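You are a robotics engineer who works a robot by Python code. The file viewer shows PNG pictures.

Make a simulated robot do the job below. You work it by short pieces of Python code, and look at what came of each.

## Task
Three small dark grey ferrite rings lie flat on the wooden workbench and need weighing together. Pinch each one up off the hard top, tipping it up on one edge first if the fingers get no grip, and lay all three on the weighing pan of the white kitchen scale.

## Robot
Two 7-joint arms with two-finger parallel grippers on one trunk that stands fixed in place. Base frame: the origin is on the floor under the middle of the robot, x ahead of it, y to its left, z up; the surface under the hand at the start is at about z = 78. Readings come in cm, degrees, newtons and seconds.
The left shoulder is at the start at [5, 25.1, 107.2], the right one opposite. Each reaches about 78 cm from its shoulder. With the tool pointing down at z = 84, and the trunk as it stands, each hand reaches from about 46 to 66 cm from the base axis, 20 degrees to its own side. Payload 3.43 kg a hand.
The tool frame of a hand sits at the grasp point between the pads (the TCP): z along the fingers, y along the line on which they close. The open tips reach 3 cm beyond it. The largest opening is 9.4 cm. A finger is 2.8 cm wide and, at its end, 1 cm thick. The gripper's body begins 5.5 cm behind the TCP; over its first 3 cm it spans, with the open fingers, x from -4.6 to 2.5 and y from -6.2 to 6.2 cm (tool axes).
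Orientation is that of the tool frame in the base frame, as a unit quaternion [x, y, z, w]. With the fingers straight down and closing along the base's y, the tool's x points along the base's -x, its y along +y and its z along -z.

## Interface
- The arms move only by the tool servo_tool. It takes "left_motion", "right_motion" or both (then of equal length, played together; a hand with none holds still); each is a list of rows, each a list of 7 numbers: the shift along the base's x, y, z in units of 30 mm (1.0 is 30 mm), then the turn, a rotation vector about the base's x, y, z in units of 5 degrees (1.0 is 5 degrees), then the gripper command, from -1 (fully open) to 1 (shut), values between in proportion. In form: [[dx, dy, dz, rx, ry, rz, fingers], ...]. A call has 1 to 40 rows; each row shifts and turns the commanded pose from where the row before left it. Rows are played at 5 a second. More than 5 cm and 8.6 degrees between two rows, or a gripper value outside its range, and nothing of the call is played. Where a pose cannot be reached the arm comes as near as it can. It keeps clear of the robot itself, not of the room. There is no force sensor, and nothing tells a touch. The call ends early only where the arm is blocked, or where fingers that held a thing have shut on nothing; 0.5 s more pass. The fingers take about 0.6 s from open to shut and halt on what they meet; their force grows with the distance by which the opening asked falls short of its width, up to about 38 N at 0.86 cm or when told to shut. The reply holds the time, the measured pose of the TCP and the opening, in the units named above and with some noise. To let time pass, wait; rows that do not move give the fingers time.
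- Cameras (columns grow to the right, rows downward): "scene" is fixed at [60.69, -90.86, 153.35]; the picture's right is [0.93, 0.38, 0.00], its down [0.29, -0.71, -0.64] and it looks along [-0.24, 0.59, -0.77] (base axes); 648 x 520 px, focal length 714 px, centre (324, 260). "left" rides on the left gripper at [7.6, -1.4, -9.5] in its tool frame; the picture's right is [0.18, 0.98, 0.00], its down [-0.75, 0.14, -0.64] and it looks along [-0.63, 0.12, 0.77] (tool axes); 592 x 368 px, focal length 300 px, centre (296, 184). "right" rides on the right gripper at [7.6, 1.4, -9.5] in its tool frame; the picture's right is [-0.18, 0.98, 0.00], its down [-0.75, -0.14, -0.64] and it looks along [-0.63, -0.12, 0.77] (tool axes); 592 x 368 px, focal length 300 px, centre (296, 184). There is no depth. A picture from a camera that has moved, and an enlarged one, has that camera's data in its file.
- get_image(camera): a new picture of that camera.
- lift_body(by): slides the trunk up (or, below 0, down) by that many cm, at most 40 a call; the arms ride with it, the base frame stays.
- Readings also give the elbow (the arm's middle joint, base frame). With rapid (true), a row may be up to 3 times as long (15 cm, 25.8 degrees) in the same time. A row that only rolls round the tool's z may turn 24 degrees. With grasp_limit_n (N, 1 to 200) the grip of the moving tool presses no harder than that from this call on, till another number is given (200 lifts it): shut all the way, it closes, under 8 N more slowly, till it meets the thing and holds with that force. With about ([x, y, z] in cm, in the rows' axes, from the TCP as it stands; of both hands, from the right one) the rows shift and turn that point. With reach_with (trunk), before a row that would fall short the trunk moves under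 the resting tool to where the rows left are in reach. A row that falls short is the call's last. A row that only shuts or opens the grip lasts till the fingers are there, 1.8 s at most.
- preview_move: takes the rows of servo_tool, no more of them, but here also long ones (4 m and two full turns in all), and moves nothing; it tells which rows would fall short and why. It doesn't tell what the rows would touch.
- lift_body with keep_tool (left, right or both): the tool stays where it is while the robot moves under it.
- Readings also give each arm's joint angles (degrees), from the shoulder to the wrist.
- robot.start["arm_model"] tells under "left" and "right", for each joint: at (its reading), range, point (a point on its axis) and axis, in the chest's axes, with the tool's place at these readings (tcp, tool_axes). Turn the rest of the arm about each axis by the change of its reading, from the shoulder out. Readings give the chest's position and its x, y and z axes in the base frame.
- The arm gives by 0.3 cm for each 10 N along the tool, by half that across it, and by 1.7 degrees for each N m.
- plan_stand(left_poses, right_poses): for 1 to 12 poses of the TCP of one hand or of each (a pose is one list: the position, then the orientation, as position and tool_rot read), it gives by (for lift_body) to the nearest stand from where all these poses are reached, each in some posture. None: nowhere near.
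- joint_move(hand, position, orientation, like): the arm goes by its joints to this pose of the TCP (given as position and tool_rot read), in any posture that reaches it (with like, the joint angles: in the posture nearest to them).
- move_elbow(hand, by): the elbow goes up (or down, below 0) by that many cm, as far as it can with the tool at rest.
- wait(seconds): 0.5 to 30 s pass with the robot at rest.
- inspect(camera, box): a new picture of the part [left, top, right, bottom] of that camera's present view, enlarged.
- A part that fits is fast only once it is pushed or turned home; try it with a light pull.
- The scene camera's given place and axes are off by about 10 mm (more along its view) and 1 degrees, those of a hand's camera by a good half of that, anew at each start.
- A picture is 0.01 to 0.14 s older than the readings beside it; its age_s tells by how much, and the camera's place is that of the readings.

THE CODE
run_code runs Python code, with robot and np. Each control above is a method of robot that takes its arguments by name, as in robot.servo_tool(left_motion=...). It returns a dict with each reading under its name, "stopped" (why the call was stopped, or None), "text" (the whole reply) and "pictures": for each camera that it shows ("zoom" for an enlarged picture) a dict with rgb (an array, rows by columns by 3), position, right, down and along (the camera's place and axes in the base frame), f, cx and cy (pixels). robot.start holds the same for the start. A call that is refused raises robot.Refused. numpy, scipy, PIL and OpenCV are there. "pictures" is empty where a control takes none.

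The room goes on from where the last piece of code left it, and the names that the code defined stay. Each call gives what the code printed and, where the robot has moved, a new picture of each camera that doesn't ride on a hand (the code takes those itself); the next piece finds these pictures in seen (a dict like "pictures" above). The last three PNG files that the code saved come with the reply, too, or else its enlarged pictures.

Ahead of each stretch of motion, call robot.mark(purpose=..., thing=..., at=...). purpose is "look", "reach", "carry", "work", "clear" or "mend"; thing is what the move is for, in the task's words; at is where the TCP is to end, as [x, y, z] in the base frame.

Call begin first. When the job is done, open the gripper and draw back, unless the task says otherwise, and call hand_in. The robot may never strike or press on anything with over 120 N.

Request:
begin()

```text
The code runs in /workdir/runs/start0.
t: 0.0
left_position: [39.78, -6.28, 99.46]
left_tool_rot: [0.0, 1.0, 0.0, 0.0]
left_finger_gap: 9.4
left_joint angles: [109.3, -2.8, -91.6, 77.1, -70.6, 91.8, -100.0]
left_elbow: [32.77, 22.02, 116.91]
right_position: [34.86, -41.25, 99.23]
right_tool_rot: [0.0, 1.0, 0.001, 0.0]
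right_finger_gap: 9.41
right_joint angles: [-6.3, 112.7, 13.6, 113.1, -66.7, 87.1, -153.5]
right_elbow: [7.95, -52.33, 118.96]
trunk travel left (down, up): [-28.8, 14.4]
chest position: [-0.1, -0.02, 107.26]
chest axes: [[1.0, 0.0, 0.0], [0.0, 1.0, 0.0], [0.0, 0.0, 1.0]]
at 0 s; pictures: scene
```

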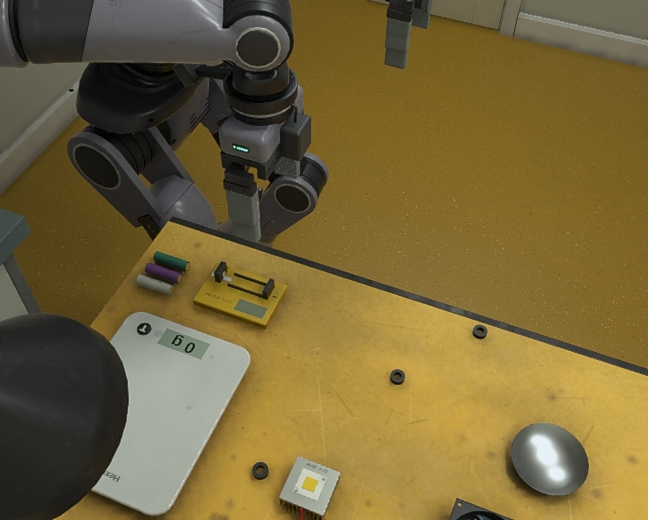

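```python
import json
print({k:v for k,v in robot.start.items() if k not in('pictures','text')})
from PIL import Image
P={}
for c in ['scene','left','right']:
    r=robot.get_image(camera=c)
    p=r['pictures'][c]; P[c]=p
    print(c,{k:v for k,v in p.items() if k!='rgb'})
    Image.fromarray(p['rgb']).resize((p['rgb'].shape[1]*2,p['rgb'].shape[0]*2),Image.LANCZOS).save(c+'.png')
```

```text
{'stopped': None, 't': 0.0, 'left_position': [39.78, -6.28, 99.46], 'left_tool_rot': [0.0, 1.0, 0.0, 0.0], 'left_finger_gap': 9.4, 'left_joint angles': [109.3, -2.8, -91.6, 77.1, -70.6, 91.8, -100.0], 'left_elbow': [32.77, 22.02, 116.91], 'right_position': [34.86, -41.25, 99.23], 'right_tool_rot': [0.0, 1.0, 0.001, 0.0], 'right_finger_gap': 9.41, 'right_joint angles': [-6.3, 112.7, 13.6, 113.1, -66.7, 87.1, -153.5], 'right_elbow': [7.95, -52.33, 118.96], 'trunk travel left (down, up)': [-28.8, 14.4], 'chest position': [-0.1, -0.02, 107.26], 'chest axes': [[1.0, 0.0, 0.0], [0.0, 1.0, 0.0], [0.0, 0.0, 1.0]], 'arm_model': {'left': {'at': [109.3, -2.8, -91.62, 77.14, -70.63, 91.81, -100.02], 'range': [[-66.0, 170.0], [-23.0, 147.0], [-147.0, 147.0], [2.0, 144.0], [-164.0, 164.0], [-115.0, 115.0], [-172.0, 172.0]], 'point': [[5.0, 18.67, 0.0], [5.0, 25.11, 0.0], [13.42, 24.68, 2.95], [32.98, 21.66, 9.74], [36.44, 12.94, 10.69], [39.84, -6.34, 11.32], [39.84, -6.34, 5.82]], 'axis': [[0.0, -1.0, 0.0], [-0.3306, 0.0, 0.9438], [-0.9427, 0.0489, -0.3302], [0.3317, 0.0282, -0.943], [-0.1739, 0.9843, -0.0317], [0.9847, 0.174, 0.0], [0.0, 0.0001, 1.0]], 'slides': [False, False, False, False, False, False, False], 'tcp': [39.84, -6.34, -7.68], 'tool_axes': [[-1.0, 0.0, 0.0], [0.0, 1.0, -0.0001], [0.0, -0.0001, -1.0]]}, 'right': {'at': [-6.29, 112.66, 13.56, 113.1, -66.72, 87.09, -153.53], 'range':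 [[-66.0, 170.0], [-23.0, 147.0], [-147.0, 147.0], [2.0, 144.0], [-164.0, 164.0], [-115.0, 115.0], [-172.0, 172.0]], 'point': [[5.0, -18.67, 0.0], [5.0, -25.11, 0.0], [5.38, -33.35, 3.42], [8.24, -52.4, 11.61], [17.33, -49.92, 11.94], [34.84, -41.2, 10.95], [34.84, -41.2, 5.45]], 'axis': [[0.0, -1.0, 0.0], [-0.994, 0.0, 0.1096], [0.0422, -0.9228, 0.3829], [-0.1348, 0.3745, 0.9174], [0.894, 0.4452, -0.0504], [-0.4457, 0.8952, 0.0], [0.0003, 0.0001, -1.0]], 'slides': [False, False, False, False, False, False, False], 'tcp': [34.85, -41.2, -8.05], 'tool_axes': [[-1.0, 0.0, -0.0003], [0.0, 1.0, 0.0001], [0.0003, 0.0001, -1.0]]}}}
scene {'position': array([ 60.69, -90.86, 153.35]), 'right': array([0.9259, 0.3777, 0.    ]), 'down': array([ 0.2906, -0.7123, -0.6389]), 'along': array([-0.2413,  0.5915, -0.7693]), 'f': 714.2, 'cx': 324.0, 'cy': 260.0, 'age_s': 0.091}
left {'position': array([ 32.08,  -7.66, 109.13]), 'right': array([-1.829e-01,  9.831e-01, -2.000e-04]), 'down': array([0.7536, 0.1403, 0.6422]), 'along': array([ 0.6314,  0.1173, -0.7665]), 'f': 299.7, 'cx': 296.0, 'cy': 184.0, 'age_s': 0.048}
right {'position': array([ 27.29, -39.72, 108.55]), 'right': array([ 1.831e-01,  9.831e-01, -1.000e-04]), 'down': array([ 0.7531, -0.1402,  0.6427]), 'along': array([ 0.6319, -0.1178, -0.7661]), 'f': 299.7, 'cx': 296.0, 'cy': 184.0, 'age_s': 0.023}
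at 0 s; pictures: scene.png, left.png, right.png
```

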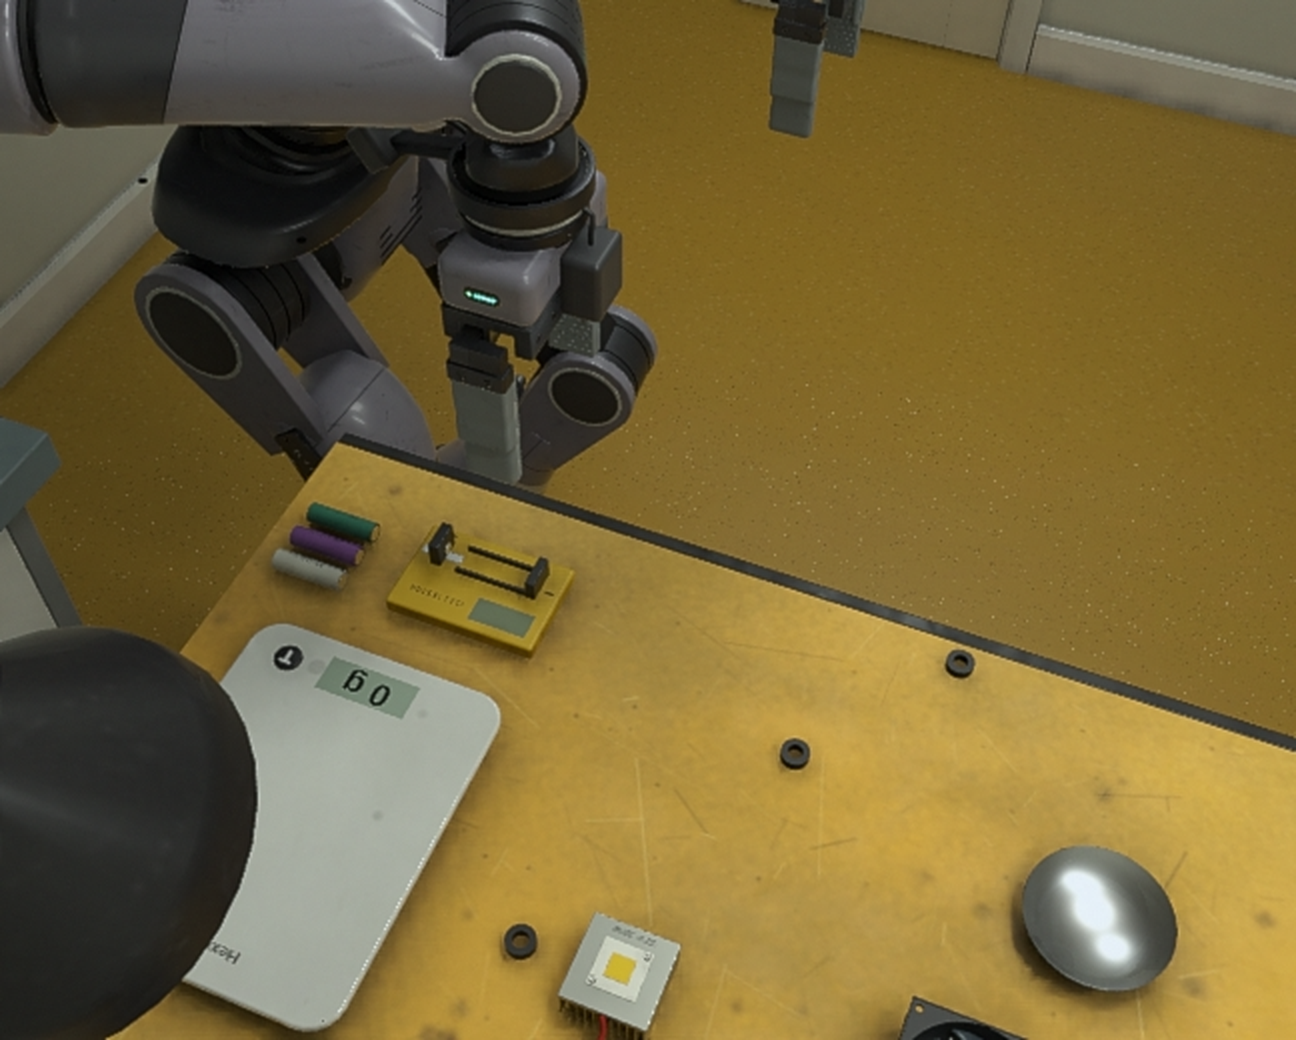

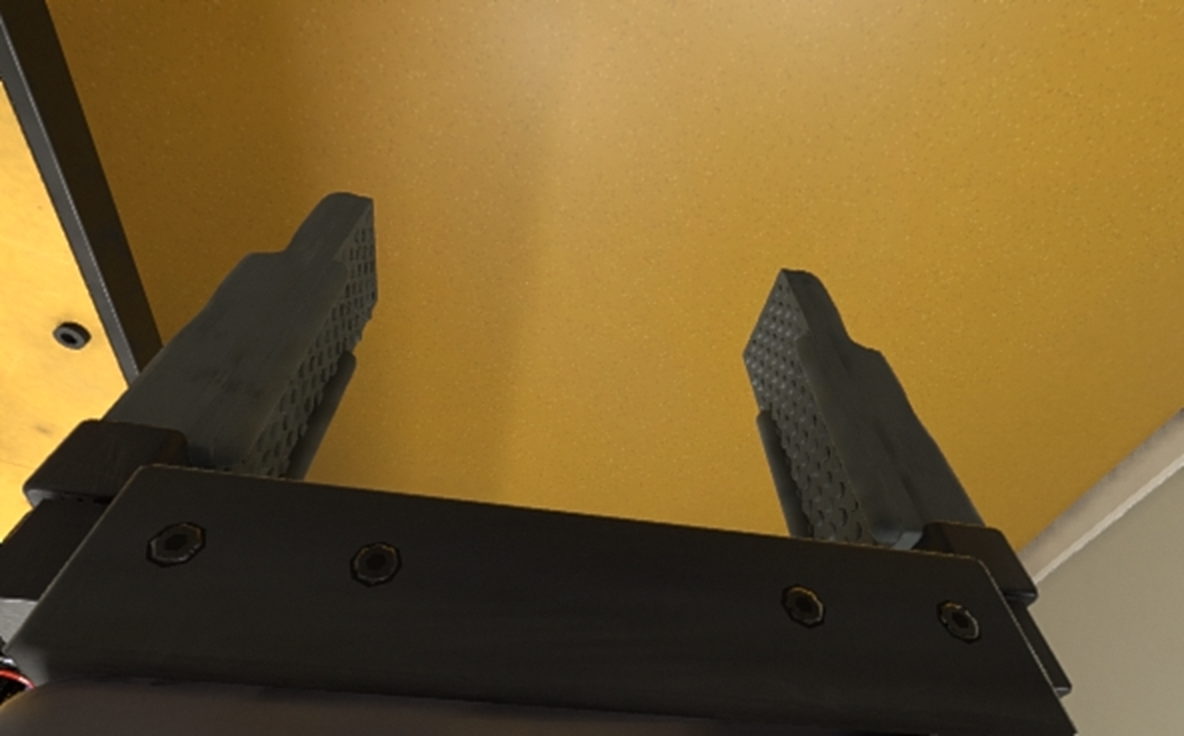

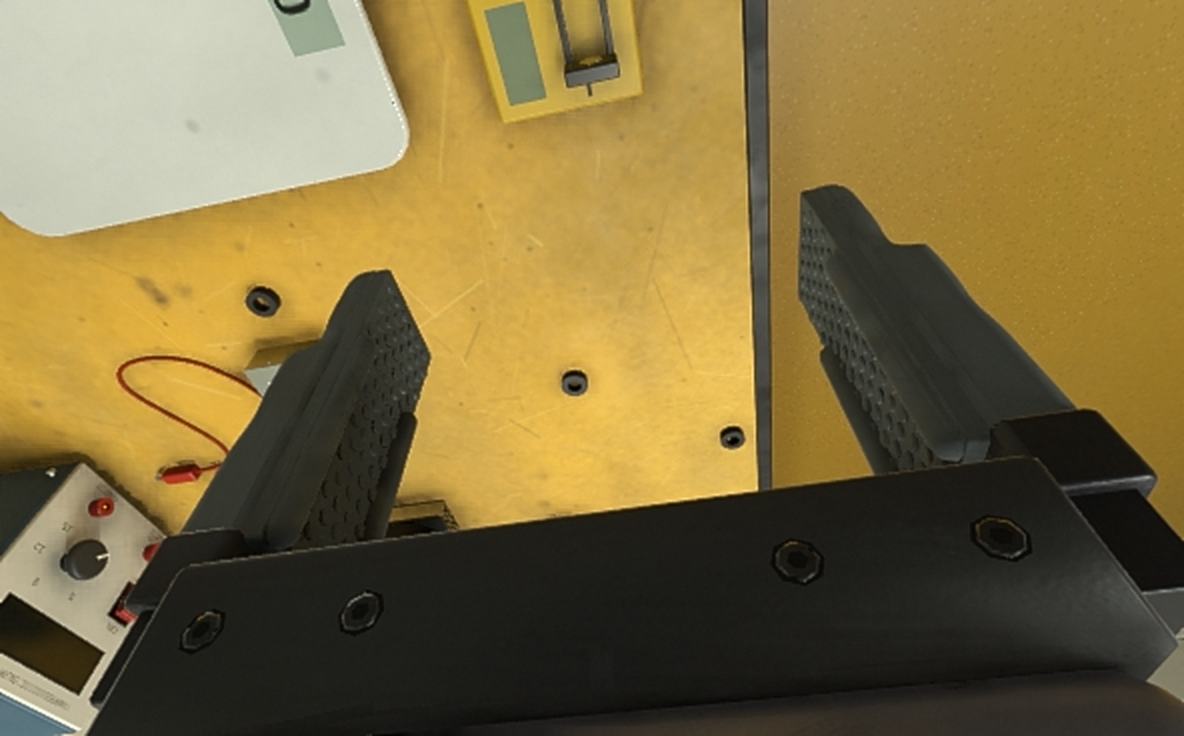

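```python
def ray(p,u,v):
    d=p['along']+p['right']*(u-p['cx'])/p['f']+p['down']*(v-p['cy'])/p['f']
    return np.array(p['position'],float),d/np.linalg.norm(d)
def onz(p,u,v,z):
    o,d=ray(p,u,v); return o+d*(z-o[2])/d[2]
def tri(rs):
    A=np.zeros((3,3));b=np.zeros(3)
    for o,d in rs:
        M=np.eye(3)-np.outer(d,d);A+=M;b+=M@o
    x=np.linalg.solve(A,b)
    return x,[np.linalg.norm(np.cross(x-o,d)) for o,d in rs]
def proj(p,x):
    q=np.array(x)-p['position']; z=q@p['along']
    return np.array([p['cx']+p['f']*(q@p['right'])/z,p['cy']+p['f']*(q@p['down'])/z])
np.set_printoptions(precision=2,suppress=True)
S={'A':(260,470.5),'B':(397.5,376.5),'C':(480,331.5)}
R={'A':(131.5,150.5),'B':(287,191),'C':(366,218.5)}
for k in S:
    print(k,onz(P['scene'],*S[k],78.3),onz(P['right'],*R[k],78.3),tri([ray(P['scene'],*S[k]),ray(P['right'],*R[k])]))
print(onz(P['left'],35.5,168,78.3))
for n,uv in dict(sc1=(133,309),sc2=(253,350),sc3=(162,519),sc4=(91,490),T=(144,329),disp=(183,343),led=(310,485),bowl=(549,458),corner=(171,218),edge=(647,370)).items():
    print(n,onz(P['scene'],*uv,78),onz(P['scene'],*uv,80))
Z={}
for n,box in dict(A=[220,430,340,520],B=[365,350,430,402],C=[448,305,513,357]).items():
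    r=robot.inspect(camera='scene',box=box); Z[n]=r['pictures']['zoom']
    print({k:v for k,v in Z[n].items() if k!='rgb'},Z[n]['rgb'].shape)
```

```text
A [ 41.99 -63.61  78.3 ] [ 43.44 -62.89  78.3 ] (array([ 42.69, -63.21,  78.47]), [np.float64(0.7998450505410142), np.float64(0.7998450505410009)])
B [ 52.22 -46.68  78.3 ] [ 53.23 -45.79  78.3 ] (array([ 52.57, -46.17,  78.41]), [np.float64(0.6220487403083816), np.float64(0.6220487403083738)])
C [ 59.79 -36.58  78.3 ] [ 60.57 -35.54  78.3 ] (array([ 60.  , -35.99,  78.33]), [np.float64(0.5400682643676442), np.float64(0.5400682643676535)])
[ 60.97 -36.34  78.3 ]
sc1 [ 17.23 -49.94  78.  ] [ 18.39 -51.02  80.  ]
sc2 [ 34.38 -49.7   78.  ] [ 35.08 -50.79  80.  ]
sc3 [ 34.65 -72.23  78.  ] [ 35.34 -72.72  80.  ]
sc4 [ 25.93 -72.4   78.  ] [ 26.85 -72.89  80.  ]
T [ 20.2 -52.1  78. ] [ 21.27 -53.13  80.  ]
disp [ 25.82 -52.08  78.  ] [ 26.75 -53.11  80.  ]
led [ 47.66 -62.94  78.  ] [ 48.   -63.68  80.  ]
bowl [ 71.12 -50.02  78.  ] [ 70.84 -51.1   80.  ]
corner [ 13.66 -33.97  78.  ] [ 14.91 -35.48  80.  ]
edge [ 79.99 -34.19  78.  ] [ 79.47 -35.69  80.  ]
{'position': array([ 60.69, -90.86, 153.35]), 'right': array([0.93, 0.38, 0.  ]), 'down': array([ 0.29, -0.71, -0.64]), 'along': array([-0.24,  0.59, -0.77]), 'f': 3856.6, 'cx': 561.6, 'cy': -884.0, 'age_s': 0.091} (520, 648, 3)
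{'position': array([ 60.69, -90.86, 153.35]), 'right': array([0.93, 0.38, 0.  ]), 'down': array([ 0.29, -0.71, -0.64]), 'along': array([-0.24,  0.59, -0.77]), 'f': 7119.9, 'cx': -408.7, 'cy': -896.4, 'age_s': 0.091} (520, 648, 3)
{'position': array([ 60.69, -90.86, 153.35]), 'right': array([0.93, 0.38, 0.  ]), 'down': array([ 0.29, -0.71, -0.64]), 'along': array([-0.24,  0.59, -0.77]), 'f': 7119.9, 'cx': -1236.2, 'cy': -447.8, 'age_s': 0.091} (520, 648, 3)
at 0 s; pictures: 005_zoom.png, 006_zoom.png, 007_zoom.png
```

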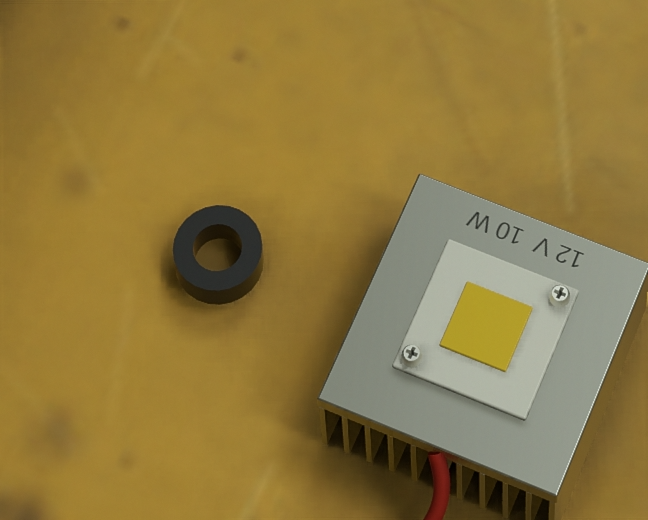

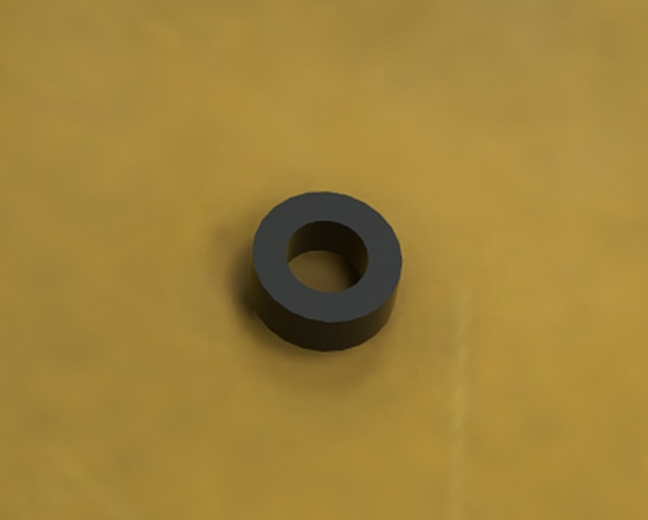

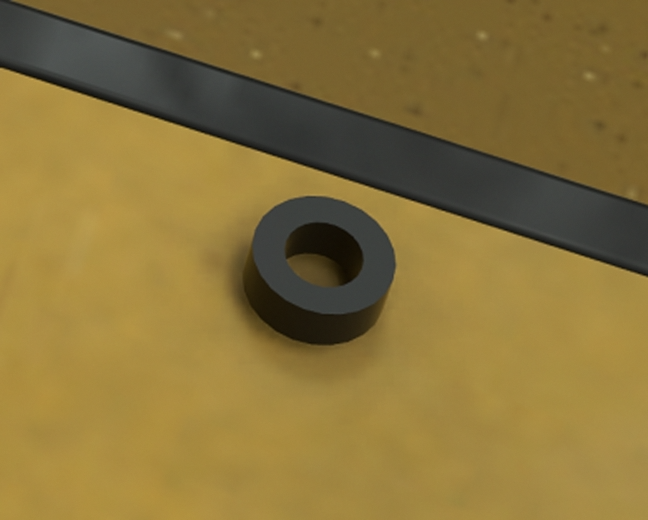

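```python
r=robot.inspect(camera='scene',box=[0,290,286,520]); Z['lamp']=r['pictures']['zoom']
r=robot.inspect(camera='right',box=[320,185,420,247]); Z['Cr']=r['pictures']['zoom']
r=robot.inspect(camera='left',box=[0,130,100,192]); Z['Cl']=r['pictures']['zoom']
```

```text
at 0 s; pictures: 008_zoom.png, 009_zoom.png, 010_zoom.png
```

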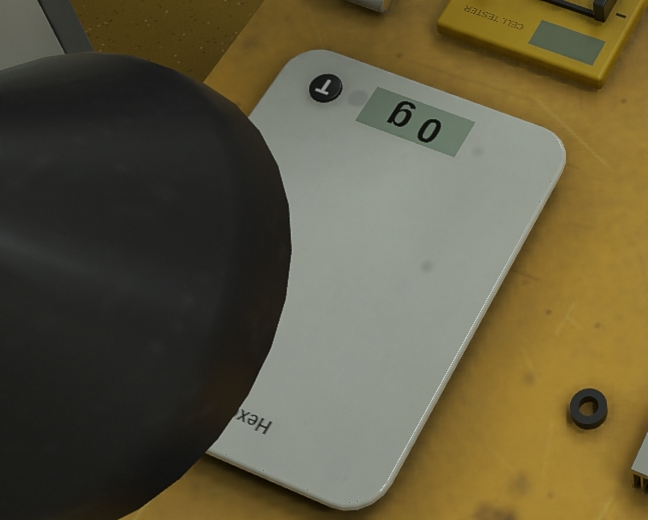

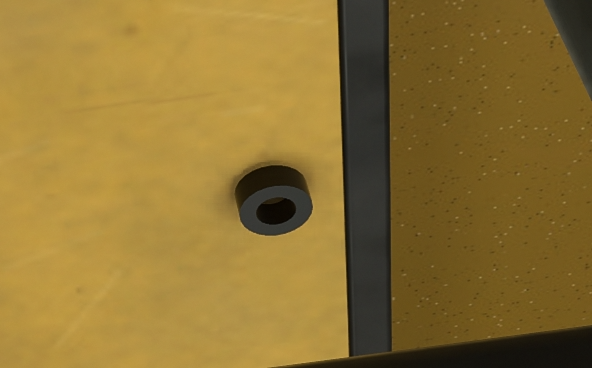

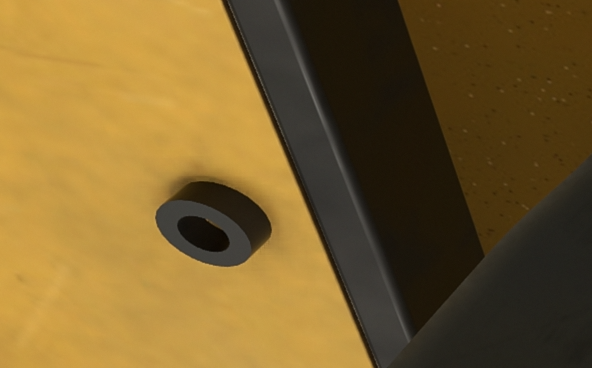

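```python
from scipy.spatial.transform import Rotation as Rot
st=robot.start
def T(r,h='right'):
    return np.array(r[h+'_position']),Rot.from_quat(r[h+'_tool_rot']).as_matrix()
p0,R0=T(st)
for sx in(1,-1):
    for sy in (1,-1):
        print(sx,sy,proj(P['right'],p0+R0@np.array([1.4*sx,4.7*sy,3])))
r=robot.inspect(camera='right',box=[140,120,268,200]); Z['fl']=r['pictures']['zoom']; print(r['text'])
r=robot.inspect(camera='right',box=[350,85,478,165]); Z['fr']=r['pictures']['zoom']; print(r['text'])
r=robot.inspect(camera='right',box=[237,160,337,222]); Z['Br']=r['pictures']['zoom']; print(r.keys())
for k in['fl','fr','Br','Cr']: print({a:b for a,b in Z[k].items() if a!='rgb'})
```

```text
1 1 [394.39  98.16]
1 -1 [189.81 132.8 ]
-1 1 [393.   151.39]
-1 -1 [211.36 178.4 ]
4.60 times; it has an f, cx and cy of its own
4.60 times; it has an f, cx and cy of its own
dict_keys(['stopped', 'text', '5.92 times; it has an f, cx and cy of its own', 'pictures'])
{'position': array([ 27.29, -39.72, 108.55]), 'right': array([ 0.18,  0.98, -0.  ]), 'down': array([ 0.75, -0.14,  0.64]), 'along': array([ 0.63, -0.12, -0.77]), 'f': 1378.7, 'cx': 719.2, 'cy': 294.4, 'age_s': 0.023}
{'position': array([ 27.29, -39.72, 108.55]), 'right': array([ 0.18,  0.98, -0.  ]), 'down': array([ 0.75, -0.14,  0.64]), 'along': array([ 0.63, -0.12, -0.77]), 'f': 1378.7, 'cx': -246.8, 'cy': 455.4, 'age_s': 0.023}
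{'position': array([ 27.29, -39.72, 108.55]), 'right': array([ 0.18,  0.98, -0.  ]), 'down': array([ 0.75, -0.14,  0.64]), 'along': array([ 0.63, -0.12, -0.77]), 'f': 1774.3, 'cx': 349.3, 'cy': 142.6, 'age_s': 0.023}
{'position': array([ 27.29, -39.72, 108.55]), 'right': array([ 0.18,  0.98, -0.  ]), 'down': array([ 0.75, -0.14,  0.64]), 'along': array([ 0.63, -0.12, -0.77]), 'f': 1774.3, 'cx': -142.1, 'cy': -5.4, 'age_s': 0.023}
at 0 s; pictures: 011_zoom.png, 012_zoom.png, 013_zoom.png
```

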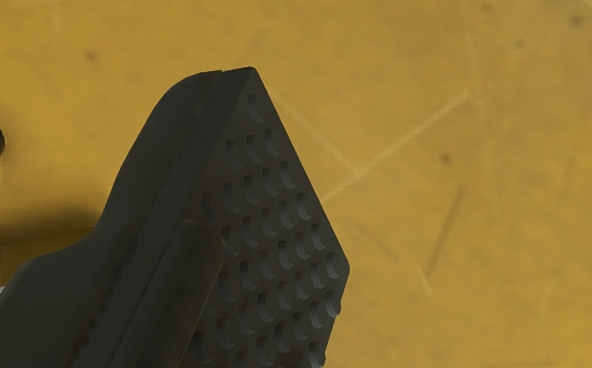

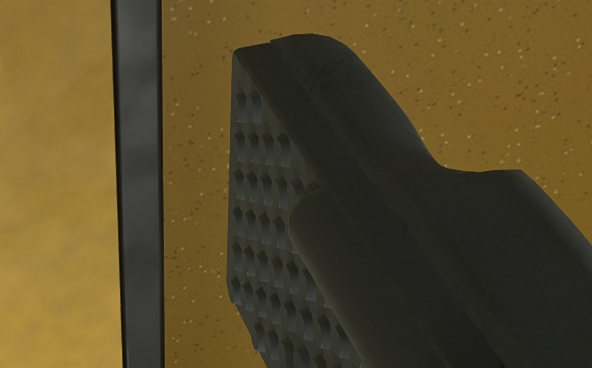

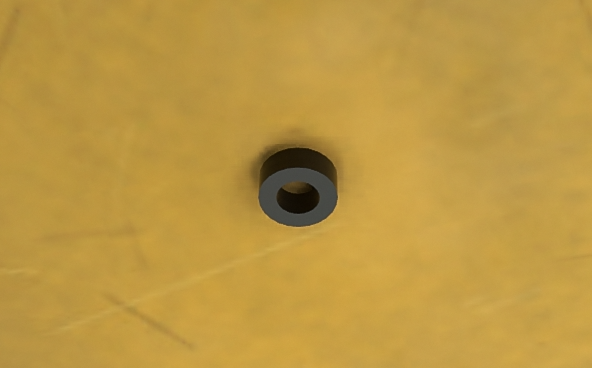

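```python
q=[0,1,0,0]
G={'A':[43.2,-63.0,81.1],'B':[53.1,-45.9,81.1],'C':[60.6,-35.8,81.1],'S1':[25,-61,83],'S2':[31,-61,83]}
for k,g in G.items():
    d=(np.array(g)-p0)/3
    r=robot.preview_move(right_motion=[[*d,0,0,0,0]])
    print(k,r['text'])
print(robot.plan_stand(right_poses=[g+q for g in G.values()])['text'])
for i in range(3):
    r=robot.get_image(camera='right'); print(r['pictures']['right']['position'],r['text'])
```

```text
A right hand would fall short: row 1 (row 1: joint 7 at its end (1 is at the shoulder); short by 14.3 cm and 0.0 degrees; another posture of the arm reaches the last pose; with reach_with the robot looks for a place from which the rows are in reach)
B right hand would fall short: row 1 (row 1: joint 1, 7 at its end (1 is at the shoulder); short by 3.4 cm and 0.0 degrees; another posture of the arm reaches the last pose; with reach_with the robot looks for a place from which the rows are in reach)
C right hand would fall short: row 1 (row 1: joint 1, 2 at its end (1 is at the shoulder); short by 7.2 cm and 0.0 degrees; another posture of the arm reaches the last pose; with reach_with the robot looks for a place from which the rows are in reach)
S1 right hand would fall short: row 1 (row 1: joint 7 at its end (1 is at the shoulder); short by 11.8 cm and 0.0 degrees; another posture of the arm reaches the last pose; with reach_with the robot looks for a place from which the rows are in reach)
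S2 right hand would fall short: row 1 (row 1: joint 7 at its end (1 is at the shoulder); short by 10.5 cm and 0.0 degrees; another posture of the arm reaches the last pose; with reach_with the robot looks for a place from which the rows are in reach)
by: None
[ 27.29 -39.72 108.55] taken
[ 27.29 -39.72 108.55] taken
[ 27.29 -39.72 108.55] taken
at 0 s; pictures: scene
```

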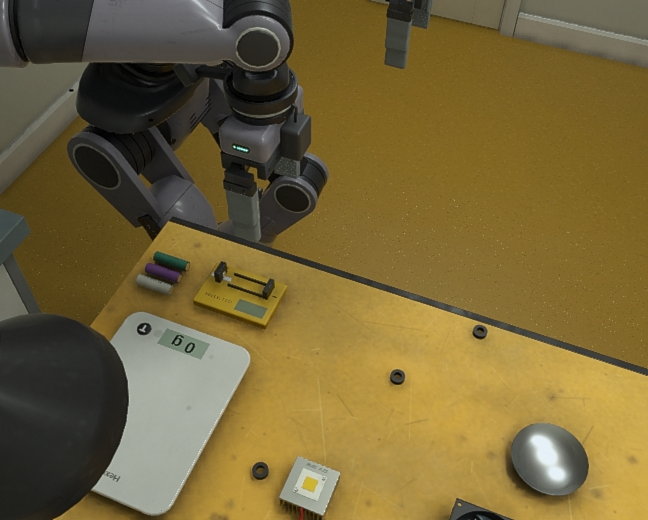

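```python
def quat(yaw): return (Rot.from_euler('z',yaw,degrees=True)*Rot.from_quat([0,1,0,0])).as_quat().tolist()
for k,g in G.items():
    for yaw in(-20,-40,-60,-90):
        d=(np.array(g)-p0)/3
        r=robot.preview_move(right_motion=[[*d,0,0,yaw/5,0]])
        print(k,yaw,r['text'][:230],'|',robot.plan_stand(right_poses=[g+quat(yaw)])['text'])
```

```text
A -20 right hand would fall short: row 1 (row 1: joint 1, 7 at its end (1 is at the shoulder); short by 4.2 cm and 3.0 degrees; another posture of the arm reaches the last pose; with reach_with the robot looks for a place from which the | by: 0.0
A -40 every row is in reach | by: 0.0
A -60 every row is in reach | by: 0.0
A -90 every row is in reach | by: 0.0
B -20 right hand would fall short: row 1 (row 1: joint 1, 2 at its end (1 is at the shoulder); short by 0.6 cm and 0.0 degrees; another posture of the arm reaches the last pose; with reach_with the robot looks for a place from which the | by: 0.0
B -40 right hand would fall short: row 1 (row 1: joint 1, 2 at its end (1 is at the shoulder); short by 0.6 cm and 1.0 degrees; another posture of the arm reaches the last pose; with reach_with the robot looks for a place from which the | by: 0.0
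B -60 right hand would fall short: row 1 (row 1: joint 1, 2 at its end (1 is at the shoulder); short by 0.4 cm and 1.0 degrees; another posture of the arm reaches the last pose; with reach_with the robot looks for a place from which the | by: 0.0
B -90 right hand would fall short: row 1 (row 1: joint 1, 2 at its end (1 is at the shoulder); short by 0.3 cm and 1.0 degrees; another posture of the arm reaches the last pose; with reach_with the robot looks for a place from which the | by: 0.0
C -20 right hand would fall short: row 1 (row 1: joint 1, 2 at its end (1 is at the shoulder); short by 7.2 cm and 5.0 degrees; another posture of the arm reaches the last pose; with reach_with the robot looks for a place from which the | by: None
C -40 right hand would fall short: row 1 (row 1: joint 1, 2 at its end (1 is at the shoulder); short by 7.2 cm and 9.0 degrees; another posture of the arm reaches the last pose; with reach_with the robot looks for a place from which the | by: None
C -60 right hand would fall short: row 1 (row 1: joint 1, 2 at its end (1 is at the shoulder); short by 7.2 cm and 14.0 degrees; another posture of the arm reaches the last pose; with reach_with the robot looks for a place from which th | by: None
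C -90 right hand would fall short: row 1 (row 1: joint 1, 2 at its end (1 is at the shoulder); short by 6.8 cm and 18.0 degrees; another posture of the arm reaches the last pose; with reach_with the robot looks for a place from which th | by: None
S1 -20 every row is in reach | by: 0.0
S1 -40 every row is in reach | by: 0.0
S1 -60 every row is in reach | by: 0.0
S1 -90 every row is in reach | by: 0.0
S2 -20 every row is in reach | by: 0.0
S2 -40 every row is in reach | by: 0.0
S2 -60 every row is in reach | by: 0.0
S2 -90 every row is in reach | by: 0.0
at 0 s; pictures: scene
```

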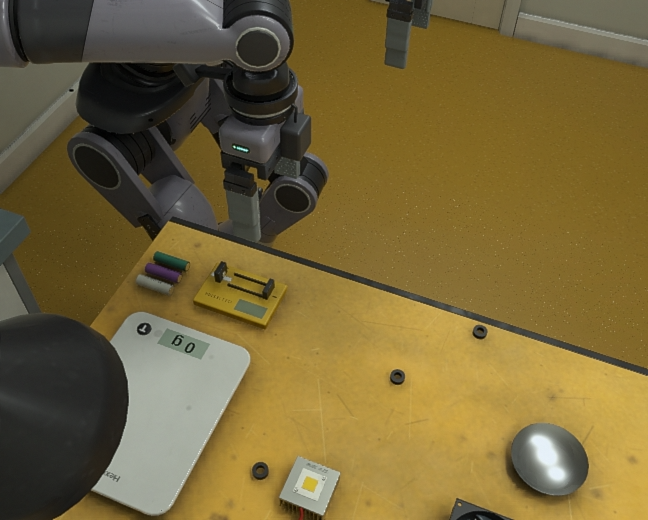

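```python
from scipy.optimize import least_squares
M=robot.start['arm_model']['right']
q0=np.array(M['at']);rng=np.array(M['range']);PT=np.array(M['point']);AX=np.array(M['axis']);AX/=np.linalg.norm(AX,axis=1)[:,None]
chest=np.array([0,0,107.25])
def fk(q,chest=chest):
    Rm=np.eye(3);t=np.zeros(3);pts=[]
    for i in range(7):
        pts.append(Rm@PT[i]+t+chest)
        Ri=Rot.from_rotvec(AX[i]*np.radians(q[i]-q0[i])).as_matrix()
        ti=PT[i]-Ri@PT[i]
        t=Rm@ti+t;Rm=Rm@Ri
    return Rm@np.array(M['tcp'])+t+chest,Rm@np.array(M['tool_axes']).T,np.array(pts)
def ori(yaw,lean=0):
    return Rot.from_euler('z',yaw,degrees=True)*Rot.from_euler('y',-lean,degrees=True)*Rot.from_quat([0,1,0,0])
def ik(p,Ro,seed,ez=None):
    def f(q):
        a,b,c=fk(q)
        e=[*(a-p),*(Rot.from_matrix(b)*Ro.inv()).as_rotvec()*30,*((q-seed)*0.0003)]
        if ez is not None:e.append((c[3][2]-ez)*0.05)
        return e
    s=least_squares(f,seed,bounds=(rng[:,0],rng[:,1]))
    return s.x,np.linalg.norm(s.fun[:6]),fk(s.x)[2][3]
for seed in ([70,40,70,60,-70,80,-100],[70,40,-70,60,-70,80,-100]):
  seed=np.array(seed,float)
  for k,g in G.items():
    for ez in(100,106,112):
        x,e,el=ik(np.array(g),ori(-40),seed,ez)
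        print(k,ez,x.round(0),round(e,2),el)
for yaw in (0,-10,-20,-30):
  for lean in (0,3,5,8,10):
    print(yaw,lean,robot.plan_stand(right_poses=[G['C']+ori(yaw,lean).as_quat().tolist()])['text'])
```

```text
A 100 [  52.   65.  -40.   53. -110.   92. -160.] 0.0 [ 16.68 -51.58  99.98]
A 106 [  85.   70. -100.   53.  -83.   78. -158.] 0.0 [ 16.98 -52.4  105.93]
A 112 [ 110.   63. -147.   53.  -57.   66. -162.] 0.0 [ 19.01 -51.24 110.6 ]
B 100 [  67.   50.  -61.   59. -108.   91. -135.] 0.0 [ 24.24 -46.72  99.98]
B 106 [  87.   52. -101.   59.  -85.   78. -133.] 0.0 [ 24.87 -47.33 105.96]
B 112 [ 106.   44. -142.   59.  -56.   64. -138.] 0.0 [ 26.78 -44.95 111.94]
C 100 [  72.   25.  -53.   35. -123.   92. -136.] 0.0 [ 31.73 -36.18  99.98]
C 106 [  89.   27. -111.   35.  -73.   77. -134.] 0.0 [ 32.35 -36.96 105.93]
C 112 [  97.   21. -147.   35.  -38.   69. -140.] 0.01 [ 33.2  -34.64 109.19]
S1 100 [ -52.   66.   58.   98. -104.   95. -152.] 0.0 [ -2.67 -53.01  99.98]
S1 106 [ -66.   69.   65.   98.  -99.   89. -151.] 0.0 [ -2.88 -53.54 102.82]
S1 112 [ -66.   69.   65.   98.  -99.   89. -151.] 0.01 [ -2.87 -53.54 102.82]
S2 100 [ -28.   74.   34.   89. -105.   95. -150.] 0.0 [  3.07 -53.98  99.99]
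S2 106 [ -66.   82.   60.   89.  -93.   84. -148.] 0.0 [  2.99 -54.81 105.25]
S2 112 [ -66.   82.   60.   89.  -93.   84. -148.] 0.01 [  3.   -54.81 105.26]
A 100 [  52.   65.  -41.   53. -110.   92. -160.] 0.0 [ 16.68 -51.59 100.02]
A 106 [  86.   70. -100.   53.  -82.   78. -158.] 0.0 [ 17.   -52.39 105.99]
A 112 [ 110.   63. -147.   53.  -57.   66. -162.] 0.0 [ 19.01 -51.24 110.6 ]
B 100 [  67.   50.  -61.   59. -108.   91. -135.] 0.0 [ 24.24 -46.73 100.01]
B 106 [  88.   52. -101.   59.  -84.   78. -133.] 0.0 [ 24.87 -47.33 105.99]
B 112 [ 106.   44. -142.   59.  -56.   63. -139.] 0.0 [ 26.8  -44.92 111.97]
C 100 [  72.   25.  -54.   35. -122.   92. -136.] 0.0 [ 31.73 -36.21 100.03]
C 106 [  89.   27. -111.   35.  -73.   77. -134.] 0.0 [ 32.36 -36.94 105.98]
C 112 [  97.   21. -147.   35.  -38.   69. -140.] 0.01 [ 33.2  -34.64 109.19]
S1 100 [ 127.  114. -122.   98. -104.   95. -152.] 0.0 [ -2.68 -53.02 100.02]
S1 106 [  96.  109. -104.   98.  -93.   82. -150.] 0.0 [ -2.7  -53.91 106.01]
S1 112 [  56.  109.  -77.   98.  -82.   69. -151.] 0.0 [ -1.14 -53.92 112.  ]
S2 100 [ 152.  106. -146.   89. -105.   95. -150.] 0.0 [  3.06 -53.99 100.03]
S2 106 [ 103.   98. -111.   89.  -92.   82. -148.] 0.0 [  3.08 -54.86 106.04]
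S2 112 [  22.  101.  -44.   89.  -78.   69. -150.] 0.0 [  4.68 -54.56 111.98]
0 0 by: None
0 3 by: -10.0
0 5 by: 0.0
0 8 by: 0.0
0 10 by: 0.0
-10 0 by: None
-10 3 by: -10.0
-10 5 by: 0.0
-10 8 by: 0.0
-10 10 by: 0.0
-20 0 by: None
-20 3 by: -10.0
-20 5 by: 0.0
-20 8 by: 0.0
-20 10 by: 0.0
-30 0 by: None
-30 3 by: -10.0
-30 5 by: 0.0
-30 8 by: 0.0
-30 10 by: 0.0
at 0 s; pictures: scene
```

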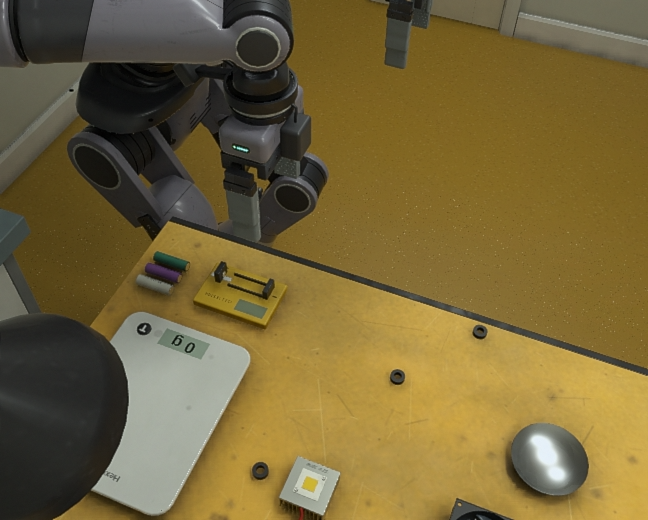

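```python
tgt=np.array([53.1,-46.0,87.5])
qB,e,el=ik(tgt,ori(-50),np.array([87,52,-95,59,-85,78,-123.]),108)
print(qB,e,el)
for s in np.linspace(0,1,11):
    a,b,c=fk(q0+(qB-q0)*s)
    print(round(s,1),a,b[:,2],c[3],c[5])
```

```text
[  92.96   53.4   -97.07   61.21  -86.19   86.74 -122.4 ] 2.01871957804656e-06 [ 24.33 -47.82 108.  ]
0.0 [ 34.85 -41.2   99.2 ] [ 0.  0. -1.] [  8.24 -52.4  118.86] [ 34.84 -41.2  118.2 ]
0.1 [ 35.22 -45.1   98.03] [ 0.04  0.08 -1.  ] [  6.45 -53.59 116.01] [ 34.44 -46.57 116.95]
0.2 [ 35.63 -47.94  95.89] [ 0.07  0.15 -0.99] [  5.69 -54.41 112.85] [ 34.28 -50.88 114.61]
0.3 [ 36.42 -49.57  93.1 ] [ 0.09  0.23 -0.97] [  5.99 -54.83 109.71] [ 34.78 -53.86 111.54]
0.4 [ 37.75 -50.    90.1 ] [ 0.09  0.28 -0.96] [  7.3  -54.85 106.89] [ 36.13 -55.4  108.25]
0.5 [ 39.63 -49.45  87.34] [ 0.07  0.32 -0.94] [  9.47 -54.49 104.68] [ 38.32 -55.57 105.28]
0.6 [ 41.95 -48.28  85.17] [ 0.04  0.33 -0.94] [ 12.29 -53.77 103.31] [ 41.15 -54.6  103.07]
0.7 [ 44.57 -46.93  83.89] [ 0.01  0.31 -0.95] [ 15.49 -52.7  102.93] [ 44.34 -52.79 101.96]
0.8 [ 47.36 -45.86  83.7 ] [-0.01  0.25 -0.97] [ 18.75 -51.33 103.61] [ 47.57 -50.52 102.12]
0.9 [ 50.24 -45.47  84.81] [-0.02  0.14 -0.99] [ 21.79 -49.69 105.34] [ 50.57 -48.16 103.62]
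1.0 [ 53.1 -46.   87.5] [ 0.  0. -1.] [ 24.33 -47.82 108.  ] [ 53.1  -45.99 106.5 ]
at 0 s; pictures: none, as the robot has not moved
```

```python
tgt=np.array([53.0,-46.1,92.0])
qB,e,el=ik(tgt,ori(-40),np.array([87,52,-95,59,-85,78,-133.]),109)
print(qB,e,el)
print(min(fk(q0+(qB-q0)*s)[0][2] for s in np.linspace(0,1,21)))
robot.mark(purpose='reach',thing='ferrite ring (middle one)',at=[53.0,-46.1,81.1])
r=robot.joint_move(hand='right',position=tgt.tolist(),orientation=ori(-40).as_quat().tolist(),like=qB.tolist())
print(r['text']); last=r
def snap(name='right.png'):
    p=robot.get_image(camera='right')['pictures']['right']
    Image.fromarray(p['rgb']).resize((1184,736),Image.LANCZOS).save(name); return p
p1=snap()
print({a:b for a,b in p1.items() if a!='rgb'})
```

```text
[  95.39   53.46  -91.69   60.88  -88.49   93.86 -132.57] 4.660932320456754e-06 [ 24.25 -47.83 109.  ]
86.88451675245551
Traceback (most recent call last):
  File "code9", line 7, in <module>
    r=robot.joint_move(hand='right',position=tgt.tolist(),orientation=ori(-40).as_quat().tolist(),like=qB.tolist())
Refused: it found no way there; nothing moved
at 0 s; pictures: scene
```

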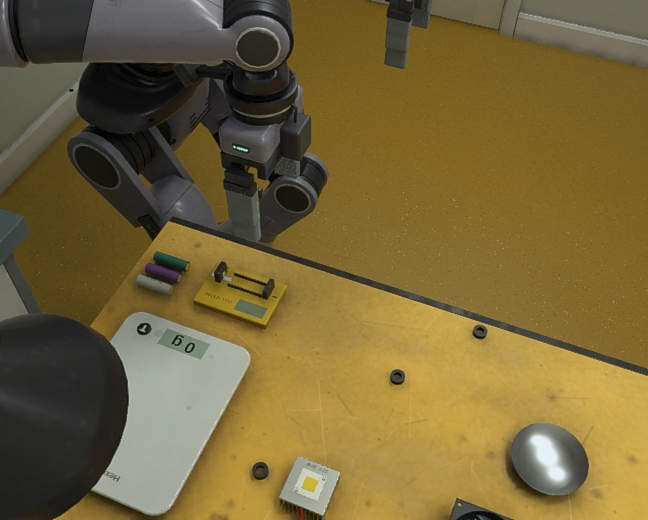

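```python
for tz in (88,90,92):
  for ez in (98,101,104,107,110,113,116):
    tgt=np.array([53.0,-46.1,tz])
    qq,e,el=ik(tgt,ori(-40),np.array([87,52,-95,59,-85,78,-133.]),ez)
    path=[fk(q0+(qq-q0)*s) for s in np.linspace(0,1,21)]
    low=min(min((a+b@np.array([sx*1.4,sy*5.7,3]))[2] for sx in(1,-1) for sy in(1,-1)) for a,b,c in path)
    print(tz,ez,qq.round(0),round(e,2),'sink',round(tz-min(a[2] for a,b,c in path),1),'lowtip',round(low,1),'miny',round(min(c[5][1] for a,b,c in path),1))
```

```text
88 98 [  62.   43.  -31.   61. -129.  111. -140.] 0.0 sink 0.9 lowtip 83.6 miny -56.7
88 101 [  69.   49.  -50.   61. -114.  104. -135.] 0.0 sink 1.4 lowtip 82.8 miny -56.4
88 104 [  78.   53.  -69.   61. -102.   97. -133.] 0.0 sink 2.3 lowtip 81.8 miny -56.1
88 107 [  89.   54.  -89.   61.  -91.   90. -132.] 0.0 sink 3.4 lowtip 80.3 miny -55.8
88 110 [ 100.   53. -109.   61.  -79.   83. -133.] 0.0 sink 4.9 lowtip 78.5 miny -55.3
88 113 [ 110.   49. -128.   61.  -67.   76. -135.] 0.0 sink 6.7 lowtip 76.4 miny -54.6
88 116 [ 117.   44. -147.   61.  -53.   70. -139.] 0.0 sink 8.8 lowtip 74.1 miny -53.8
90 98 [  62.   41.  -25.   61. -134.  115. -142.] 0.0 sink 1.3 lowtip 85.2 miny -56.9
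90 101 [  69.   48.  -44.   61. -118.  108. -136.] 0.0 sink 1.8 lowtip 84.4 miny -56.5
90 104 [  78.   52.  -64.   61. -105.  101. -134.] 0.0 sink 2.6 lowtip 83.4 miny -56.2
90 107 [  89.   54.  -84.   61.  -93.   94. -132.] 0.0 sink 3.8 lowtip 82.0 miny -55.9
90 110 [ 100.   53. -104.   61.  -82.   87. -133.] 0.0 sink 5.2 lowtip 80.2 miny -55.5
90 113 [ 110.   51. -123.   61.  -70.   81. -134.] 0.0 sink 6.9 lowtip 78.2 miny -54.9
90 116 [ 118.   45. -142.   61.  -57.   74. -138.] 0.0 sink 9.0 lowtip 75.9 miny -54.1
92 98 [  67.   43.  -31.   61. -129.  115. -140.] 0.01 sink 2.0 lowtip 86.3 miny -56.8
92 101 [  69.   45.  -39.   61. -122.  112. -138.] 0.0 sink 2.2 lowtip 86.0 miny -56.6
92 104 [  78.   51.  -58.   61. -108.  105. -134.] 0.0 sink 3.1 lowtip 84.9 miny -56.3
92 107 [  88.   53.  -78.   61.  -96.   98. -133.] 0.0 sink 4.2 lowtip 83.5 miny -56.1
92 110 [  99.   53.  -98.   61.  -85.   92. -133.] 0.0 sink 5.6 lowtip 81.8 miny -55.7
92 113 [ 109.   51. -118.   61.  -73.   85. -134.] 0.0 sink 7.3 lowtip 79.8 miny -55.1
92 116 [ 118.   47. -137.   61.  -60.   78. -137.] 0.0 sink 9.3 lowtip 77.6 miny -54.3
at 0 s; pictures: none, as the robot has not moved
```

```python
tgt=np.array([53.0,-46.1,90.0])
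qB,e,el=ik(tgt,ori(-40),np.array([87,52,-95,59,-85,78,-133.]),104)
robot.mark(purpose='reach',thing='ferrite ring (middle one)',at=[53.0,-46.1,81.1])
r=robot.joint_move(hand='right',position=tgt.tolist(),orientation=ori(-40).as_quat().tolist(),like=qB.tolist())
print(r['text']); last=r
def snap(name='right.png'):
    p=robot.get_image(camera='right')['pictures']['right']
    Image.fromarray(p['rgb']).resize((1184,736),Image.LANCZOS).save(name); return p
p1=snap()
print({a:b for a,b in p1.items() if a!='rgb'})
```

```text
t: 3.3
left_position: [39.78, -6.28, 99.44]
left_tool_rot: [0.0, 1.0, 0.0, 0.0]
left_finger_gap: 9.4
left_joint angles: [109.2, -2.8, -91.7, 77.2, -70.7, 91.7, -100.0]
left_elbow: [32.77, 22.02, 116.91]
right_position: [53.0, -46.01, 89.98]
right_tool_rot: [0.341, 0.94, -0.001, -0.001]
right_finger_gap: 9.41
right_joint angles: [78.3, 51.6, -64.2, 60.9, -104.6, 100.9, -133.8]
right_elbow: [24.71, -47.43, 104.05]
trunk travel left (down, up): [-28.8, 14.4]
chest position: [0.03, 0.07, 107.29]
chest axes: [[1.0, 0.0, -0.0001], [0.0, 1.0, 0.0], [0.0001, 0.0, 1.0]]
{'position': array([ 48.11, -40.08,  99.46]), 'right': array([ 0.77,  0.64, -0.  ]), 'down': array([ 0.49, -0.59,  0.64]), 'along': array([ 0.41, -0.49, -0.77]), 'f': 299.7, 'cx': 296.0, 'cy': 184.0, 'age_s': 0.028}
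at 3 s; pictures: scene, right.png
```

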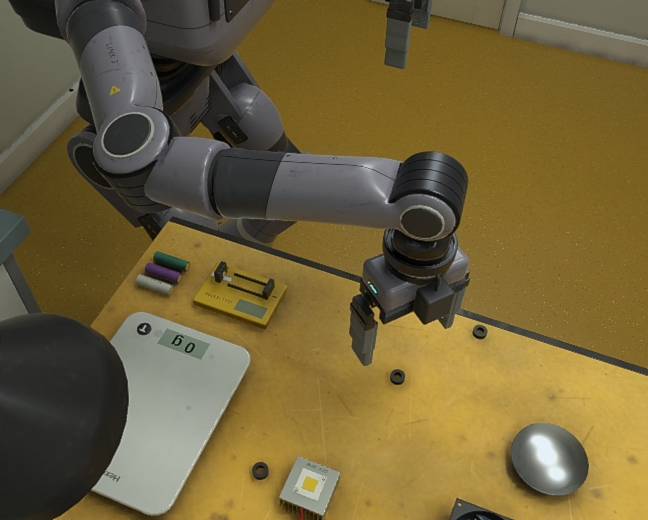

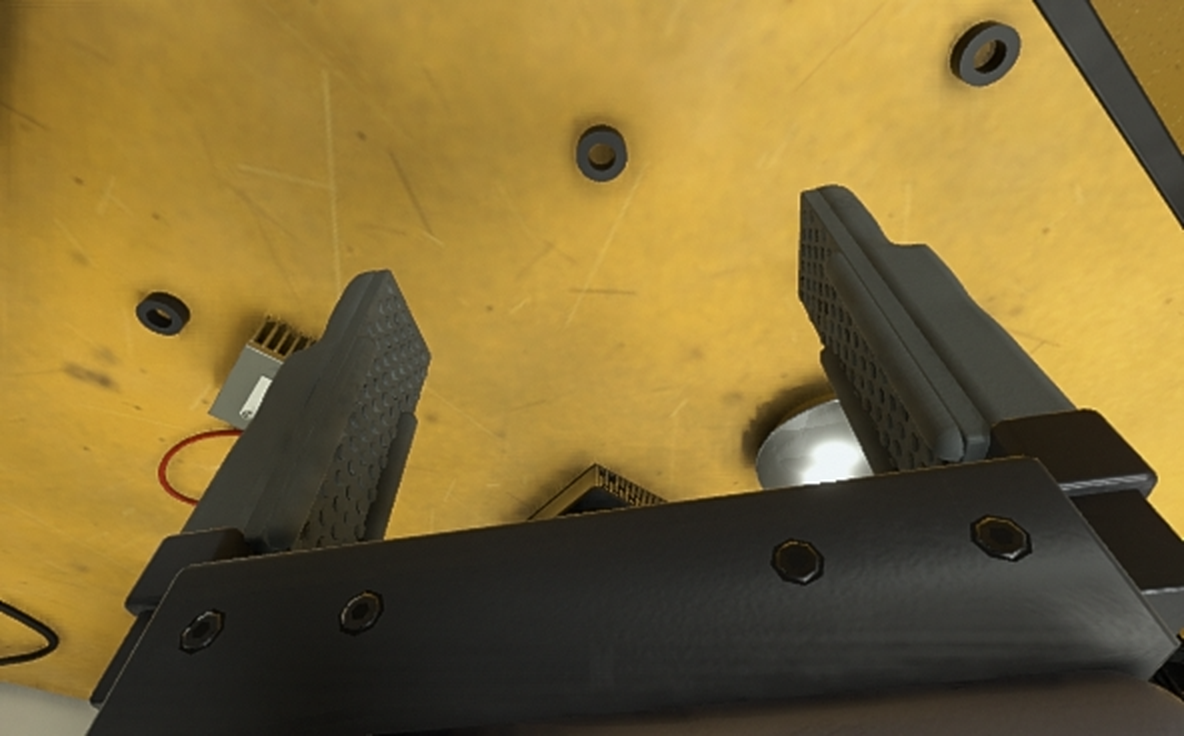

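```python
def zoom(cam,u,v,w=100):
    W,H=(648,520) if cam=='scene' else (592,368)
    h=w*H/W
    l=min(max(u-w/2,0),W-w);t=min(max(v-h/2,0),H-h)
    return robot.inspect(camera=cam,box=[int(l),int(t),int(l+w),int(t+h)])['pictures']['zoom']
Z['A1']=zoom('right',81,157);Z['B1']=zoom('right',301,77);Z['C1']=zoom('right',493,27)
```

```text
at 3 s; pictures: 091_zoom.png, 092_zoom.png, 093_zoom.png
```

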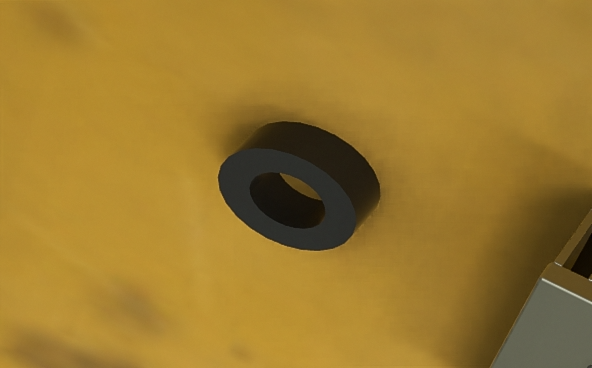

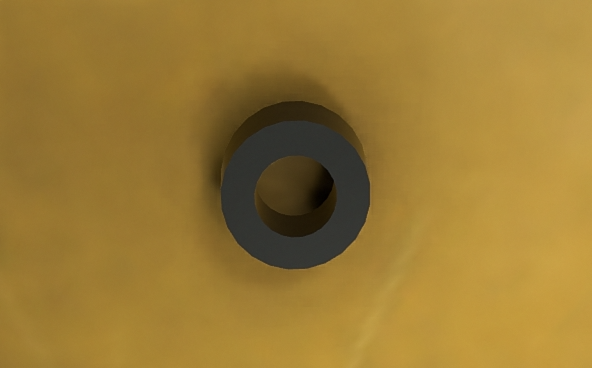

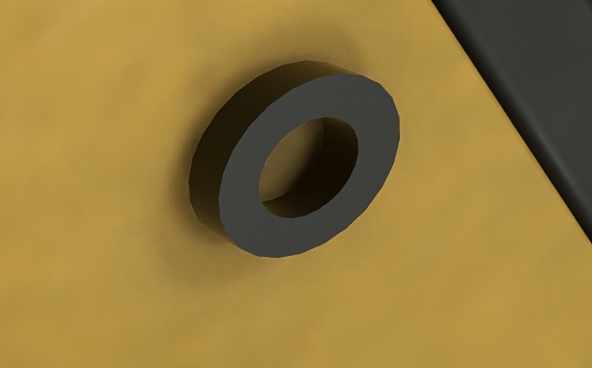

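```python
import cv2
from scipy import ndimage as ndi
def topface(p,near):
    im=cv2.GaussianBlur(p['rgb'].astype(np.float32),(0,0),0.8)
    b=im[...,2];rr=im[...,0]
    m=(b/(rr+1)>0.78)&(rr<110)&(b>25)
    m=ndi.binary_opening(m,iterations=2)
    lab,n=ndi.label(m)
    best=None
    for i in range(1,n+1):
        mm=lab==i
        if mm.sum()<300: continue
        c=np.array(ndi.center_of_mass(mm))[::-1]
        d=np.linalg.norm(c-near)
        if best is None or d<best[0]:best=(d,mm)
    cs,_=cv2.findContours(best[1].astype(np.uint8),cv2.RETR_EXTERNAL,cv2.CHAIN_APPROX_NONE)
    c=max(cs,key=len)[:,0,:].astype(float)+0.5
    return c
def circ(p,c,z):
    X=np.array([onz(p,u,v,z)[:2] for u,v in c])
    A=np.c_[2*X,np.ones(len(X))];s=np.linalg.lstsq(A,(X**2).sum(1),rcond=None)[0]
    R_=np.sqrt(s[2]+s[0]**2+s[1]**2)
    return np.array([s[0],s[1],z]),R_,np.std(np.linalg.norm(X-s[:2],axis=1))
OBS=[]
def addobs(k,p,near):
    c=topface(p,np.array(near));x,R_,sd=circ(p,c,78.7);uv=proj(p,x)
    print(k,x,round(R_,3),round(sd,3),uv);OBS.append((k,p,uv,R_));
for k,n,near in [('B','Br',(298,197)),('C','Cr',(276,210)),('A','A1',(288,200)),('B','B1',(295,195)),('C','C1',(309,166))]:
    addobs(k,Z[n],near)
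for k,near in dict(A=(218,247),B=(327,256),C=(324,254)).items():
    print(k,circ(Z[k],topface(Z[k],np.array(near)),78.7))
for k in 'BC':
    print(tri([ray(p,*uv) for kk,p,uv,_ in OBS if kk==k]))
# finger corners in tool frame with nominal mount
Rc=np.c_[P['right']['right'],P['right']['down'],P['right']['along']]
Rct=R0.T@Rc; tct=R0.T@(P['right']['position']-p0); print(Rct,tct)
pp,RR=T(last); print(RR.T@(p1['position']-pp))
```

```text
B [ 53.26 -45.74  78.7 ] 0.85 0.008 [297.94 196.72]
C [ 60.54 -35.52  78.7 ] 0.833 0.01 [275.75 210.03]
A [ 43.29 -63.    78.7 ] 0.871 0.007 [288.35 200.02]
B [ 53.27 -45.85  78.7 ] 0.869 0.005 [295.36 196.46]
C [ 60.63 -35.65  78.7 ] 0.867 0.004 [307.61 168.07]
A (array([ 42.08, -63.66,  78.7 ]), np.float64(0.8625271490644826), np.float64(0.006897559597147691))
B (array([ 52.26, -46.8 ,  78.7 ]), np.float64(0.8761606843713828), np.float64(0.005097280494703897))
C (array([ 59.82, -36.7 ,  78.7 ]), np.float64(0.8736395763849434), np.float64(0.0056997355567764375))
(array([ 53.25, -45.79,  78.74]), [np.float64(0.05521511812471453), np.float64(0.055215118124721886)])
(array([ 60.8 , -35.54,  78.45]), [np.float64(0.05301797876382494), np.float64(0.05301797876381586)])
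[[-0.18 -0.75 -0.63]
 [ 0.98 -0.14 -0.12]
 [ 0.   -0.64  0.77]] [ 7.57  1.55 -9.32]
[ 7.57  1.39 -9.47]
at 3 s; pictures: none, as the robot has not moved
```

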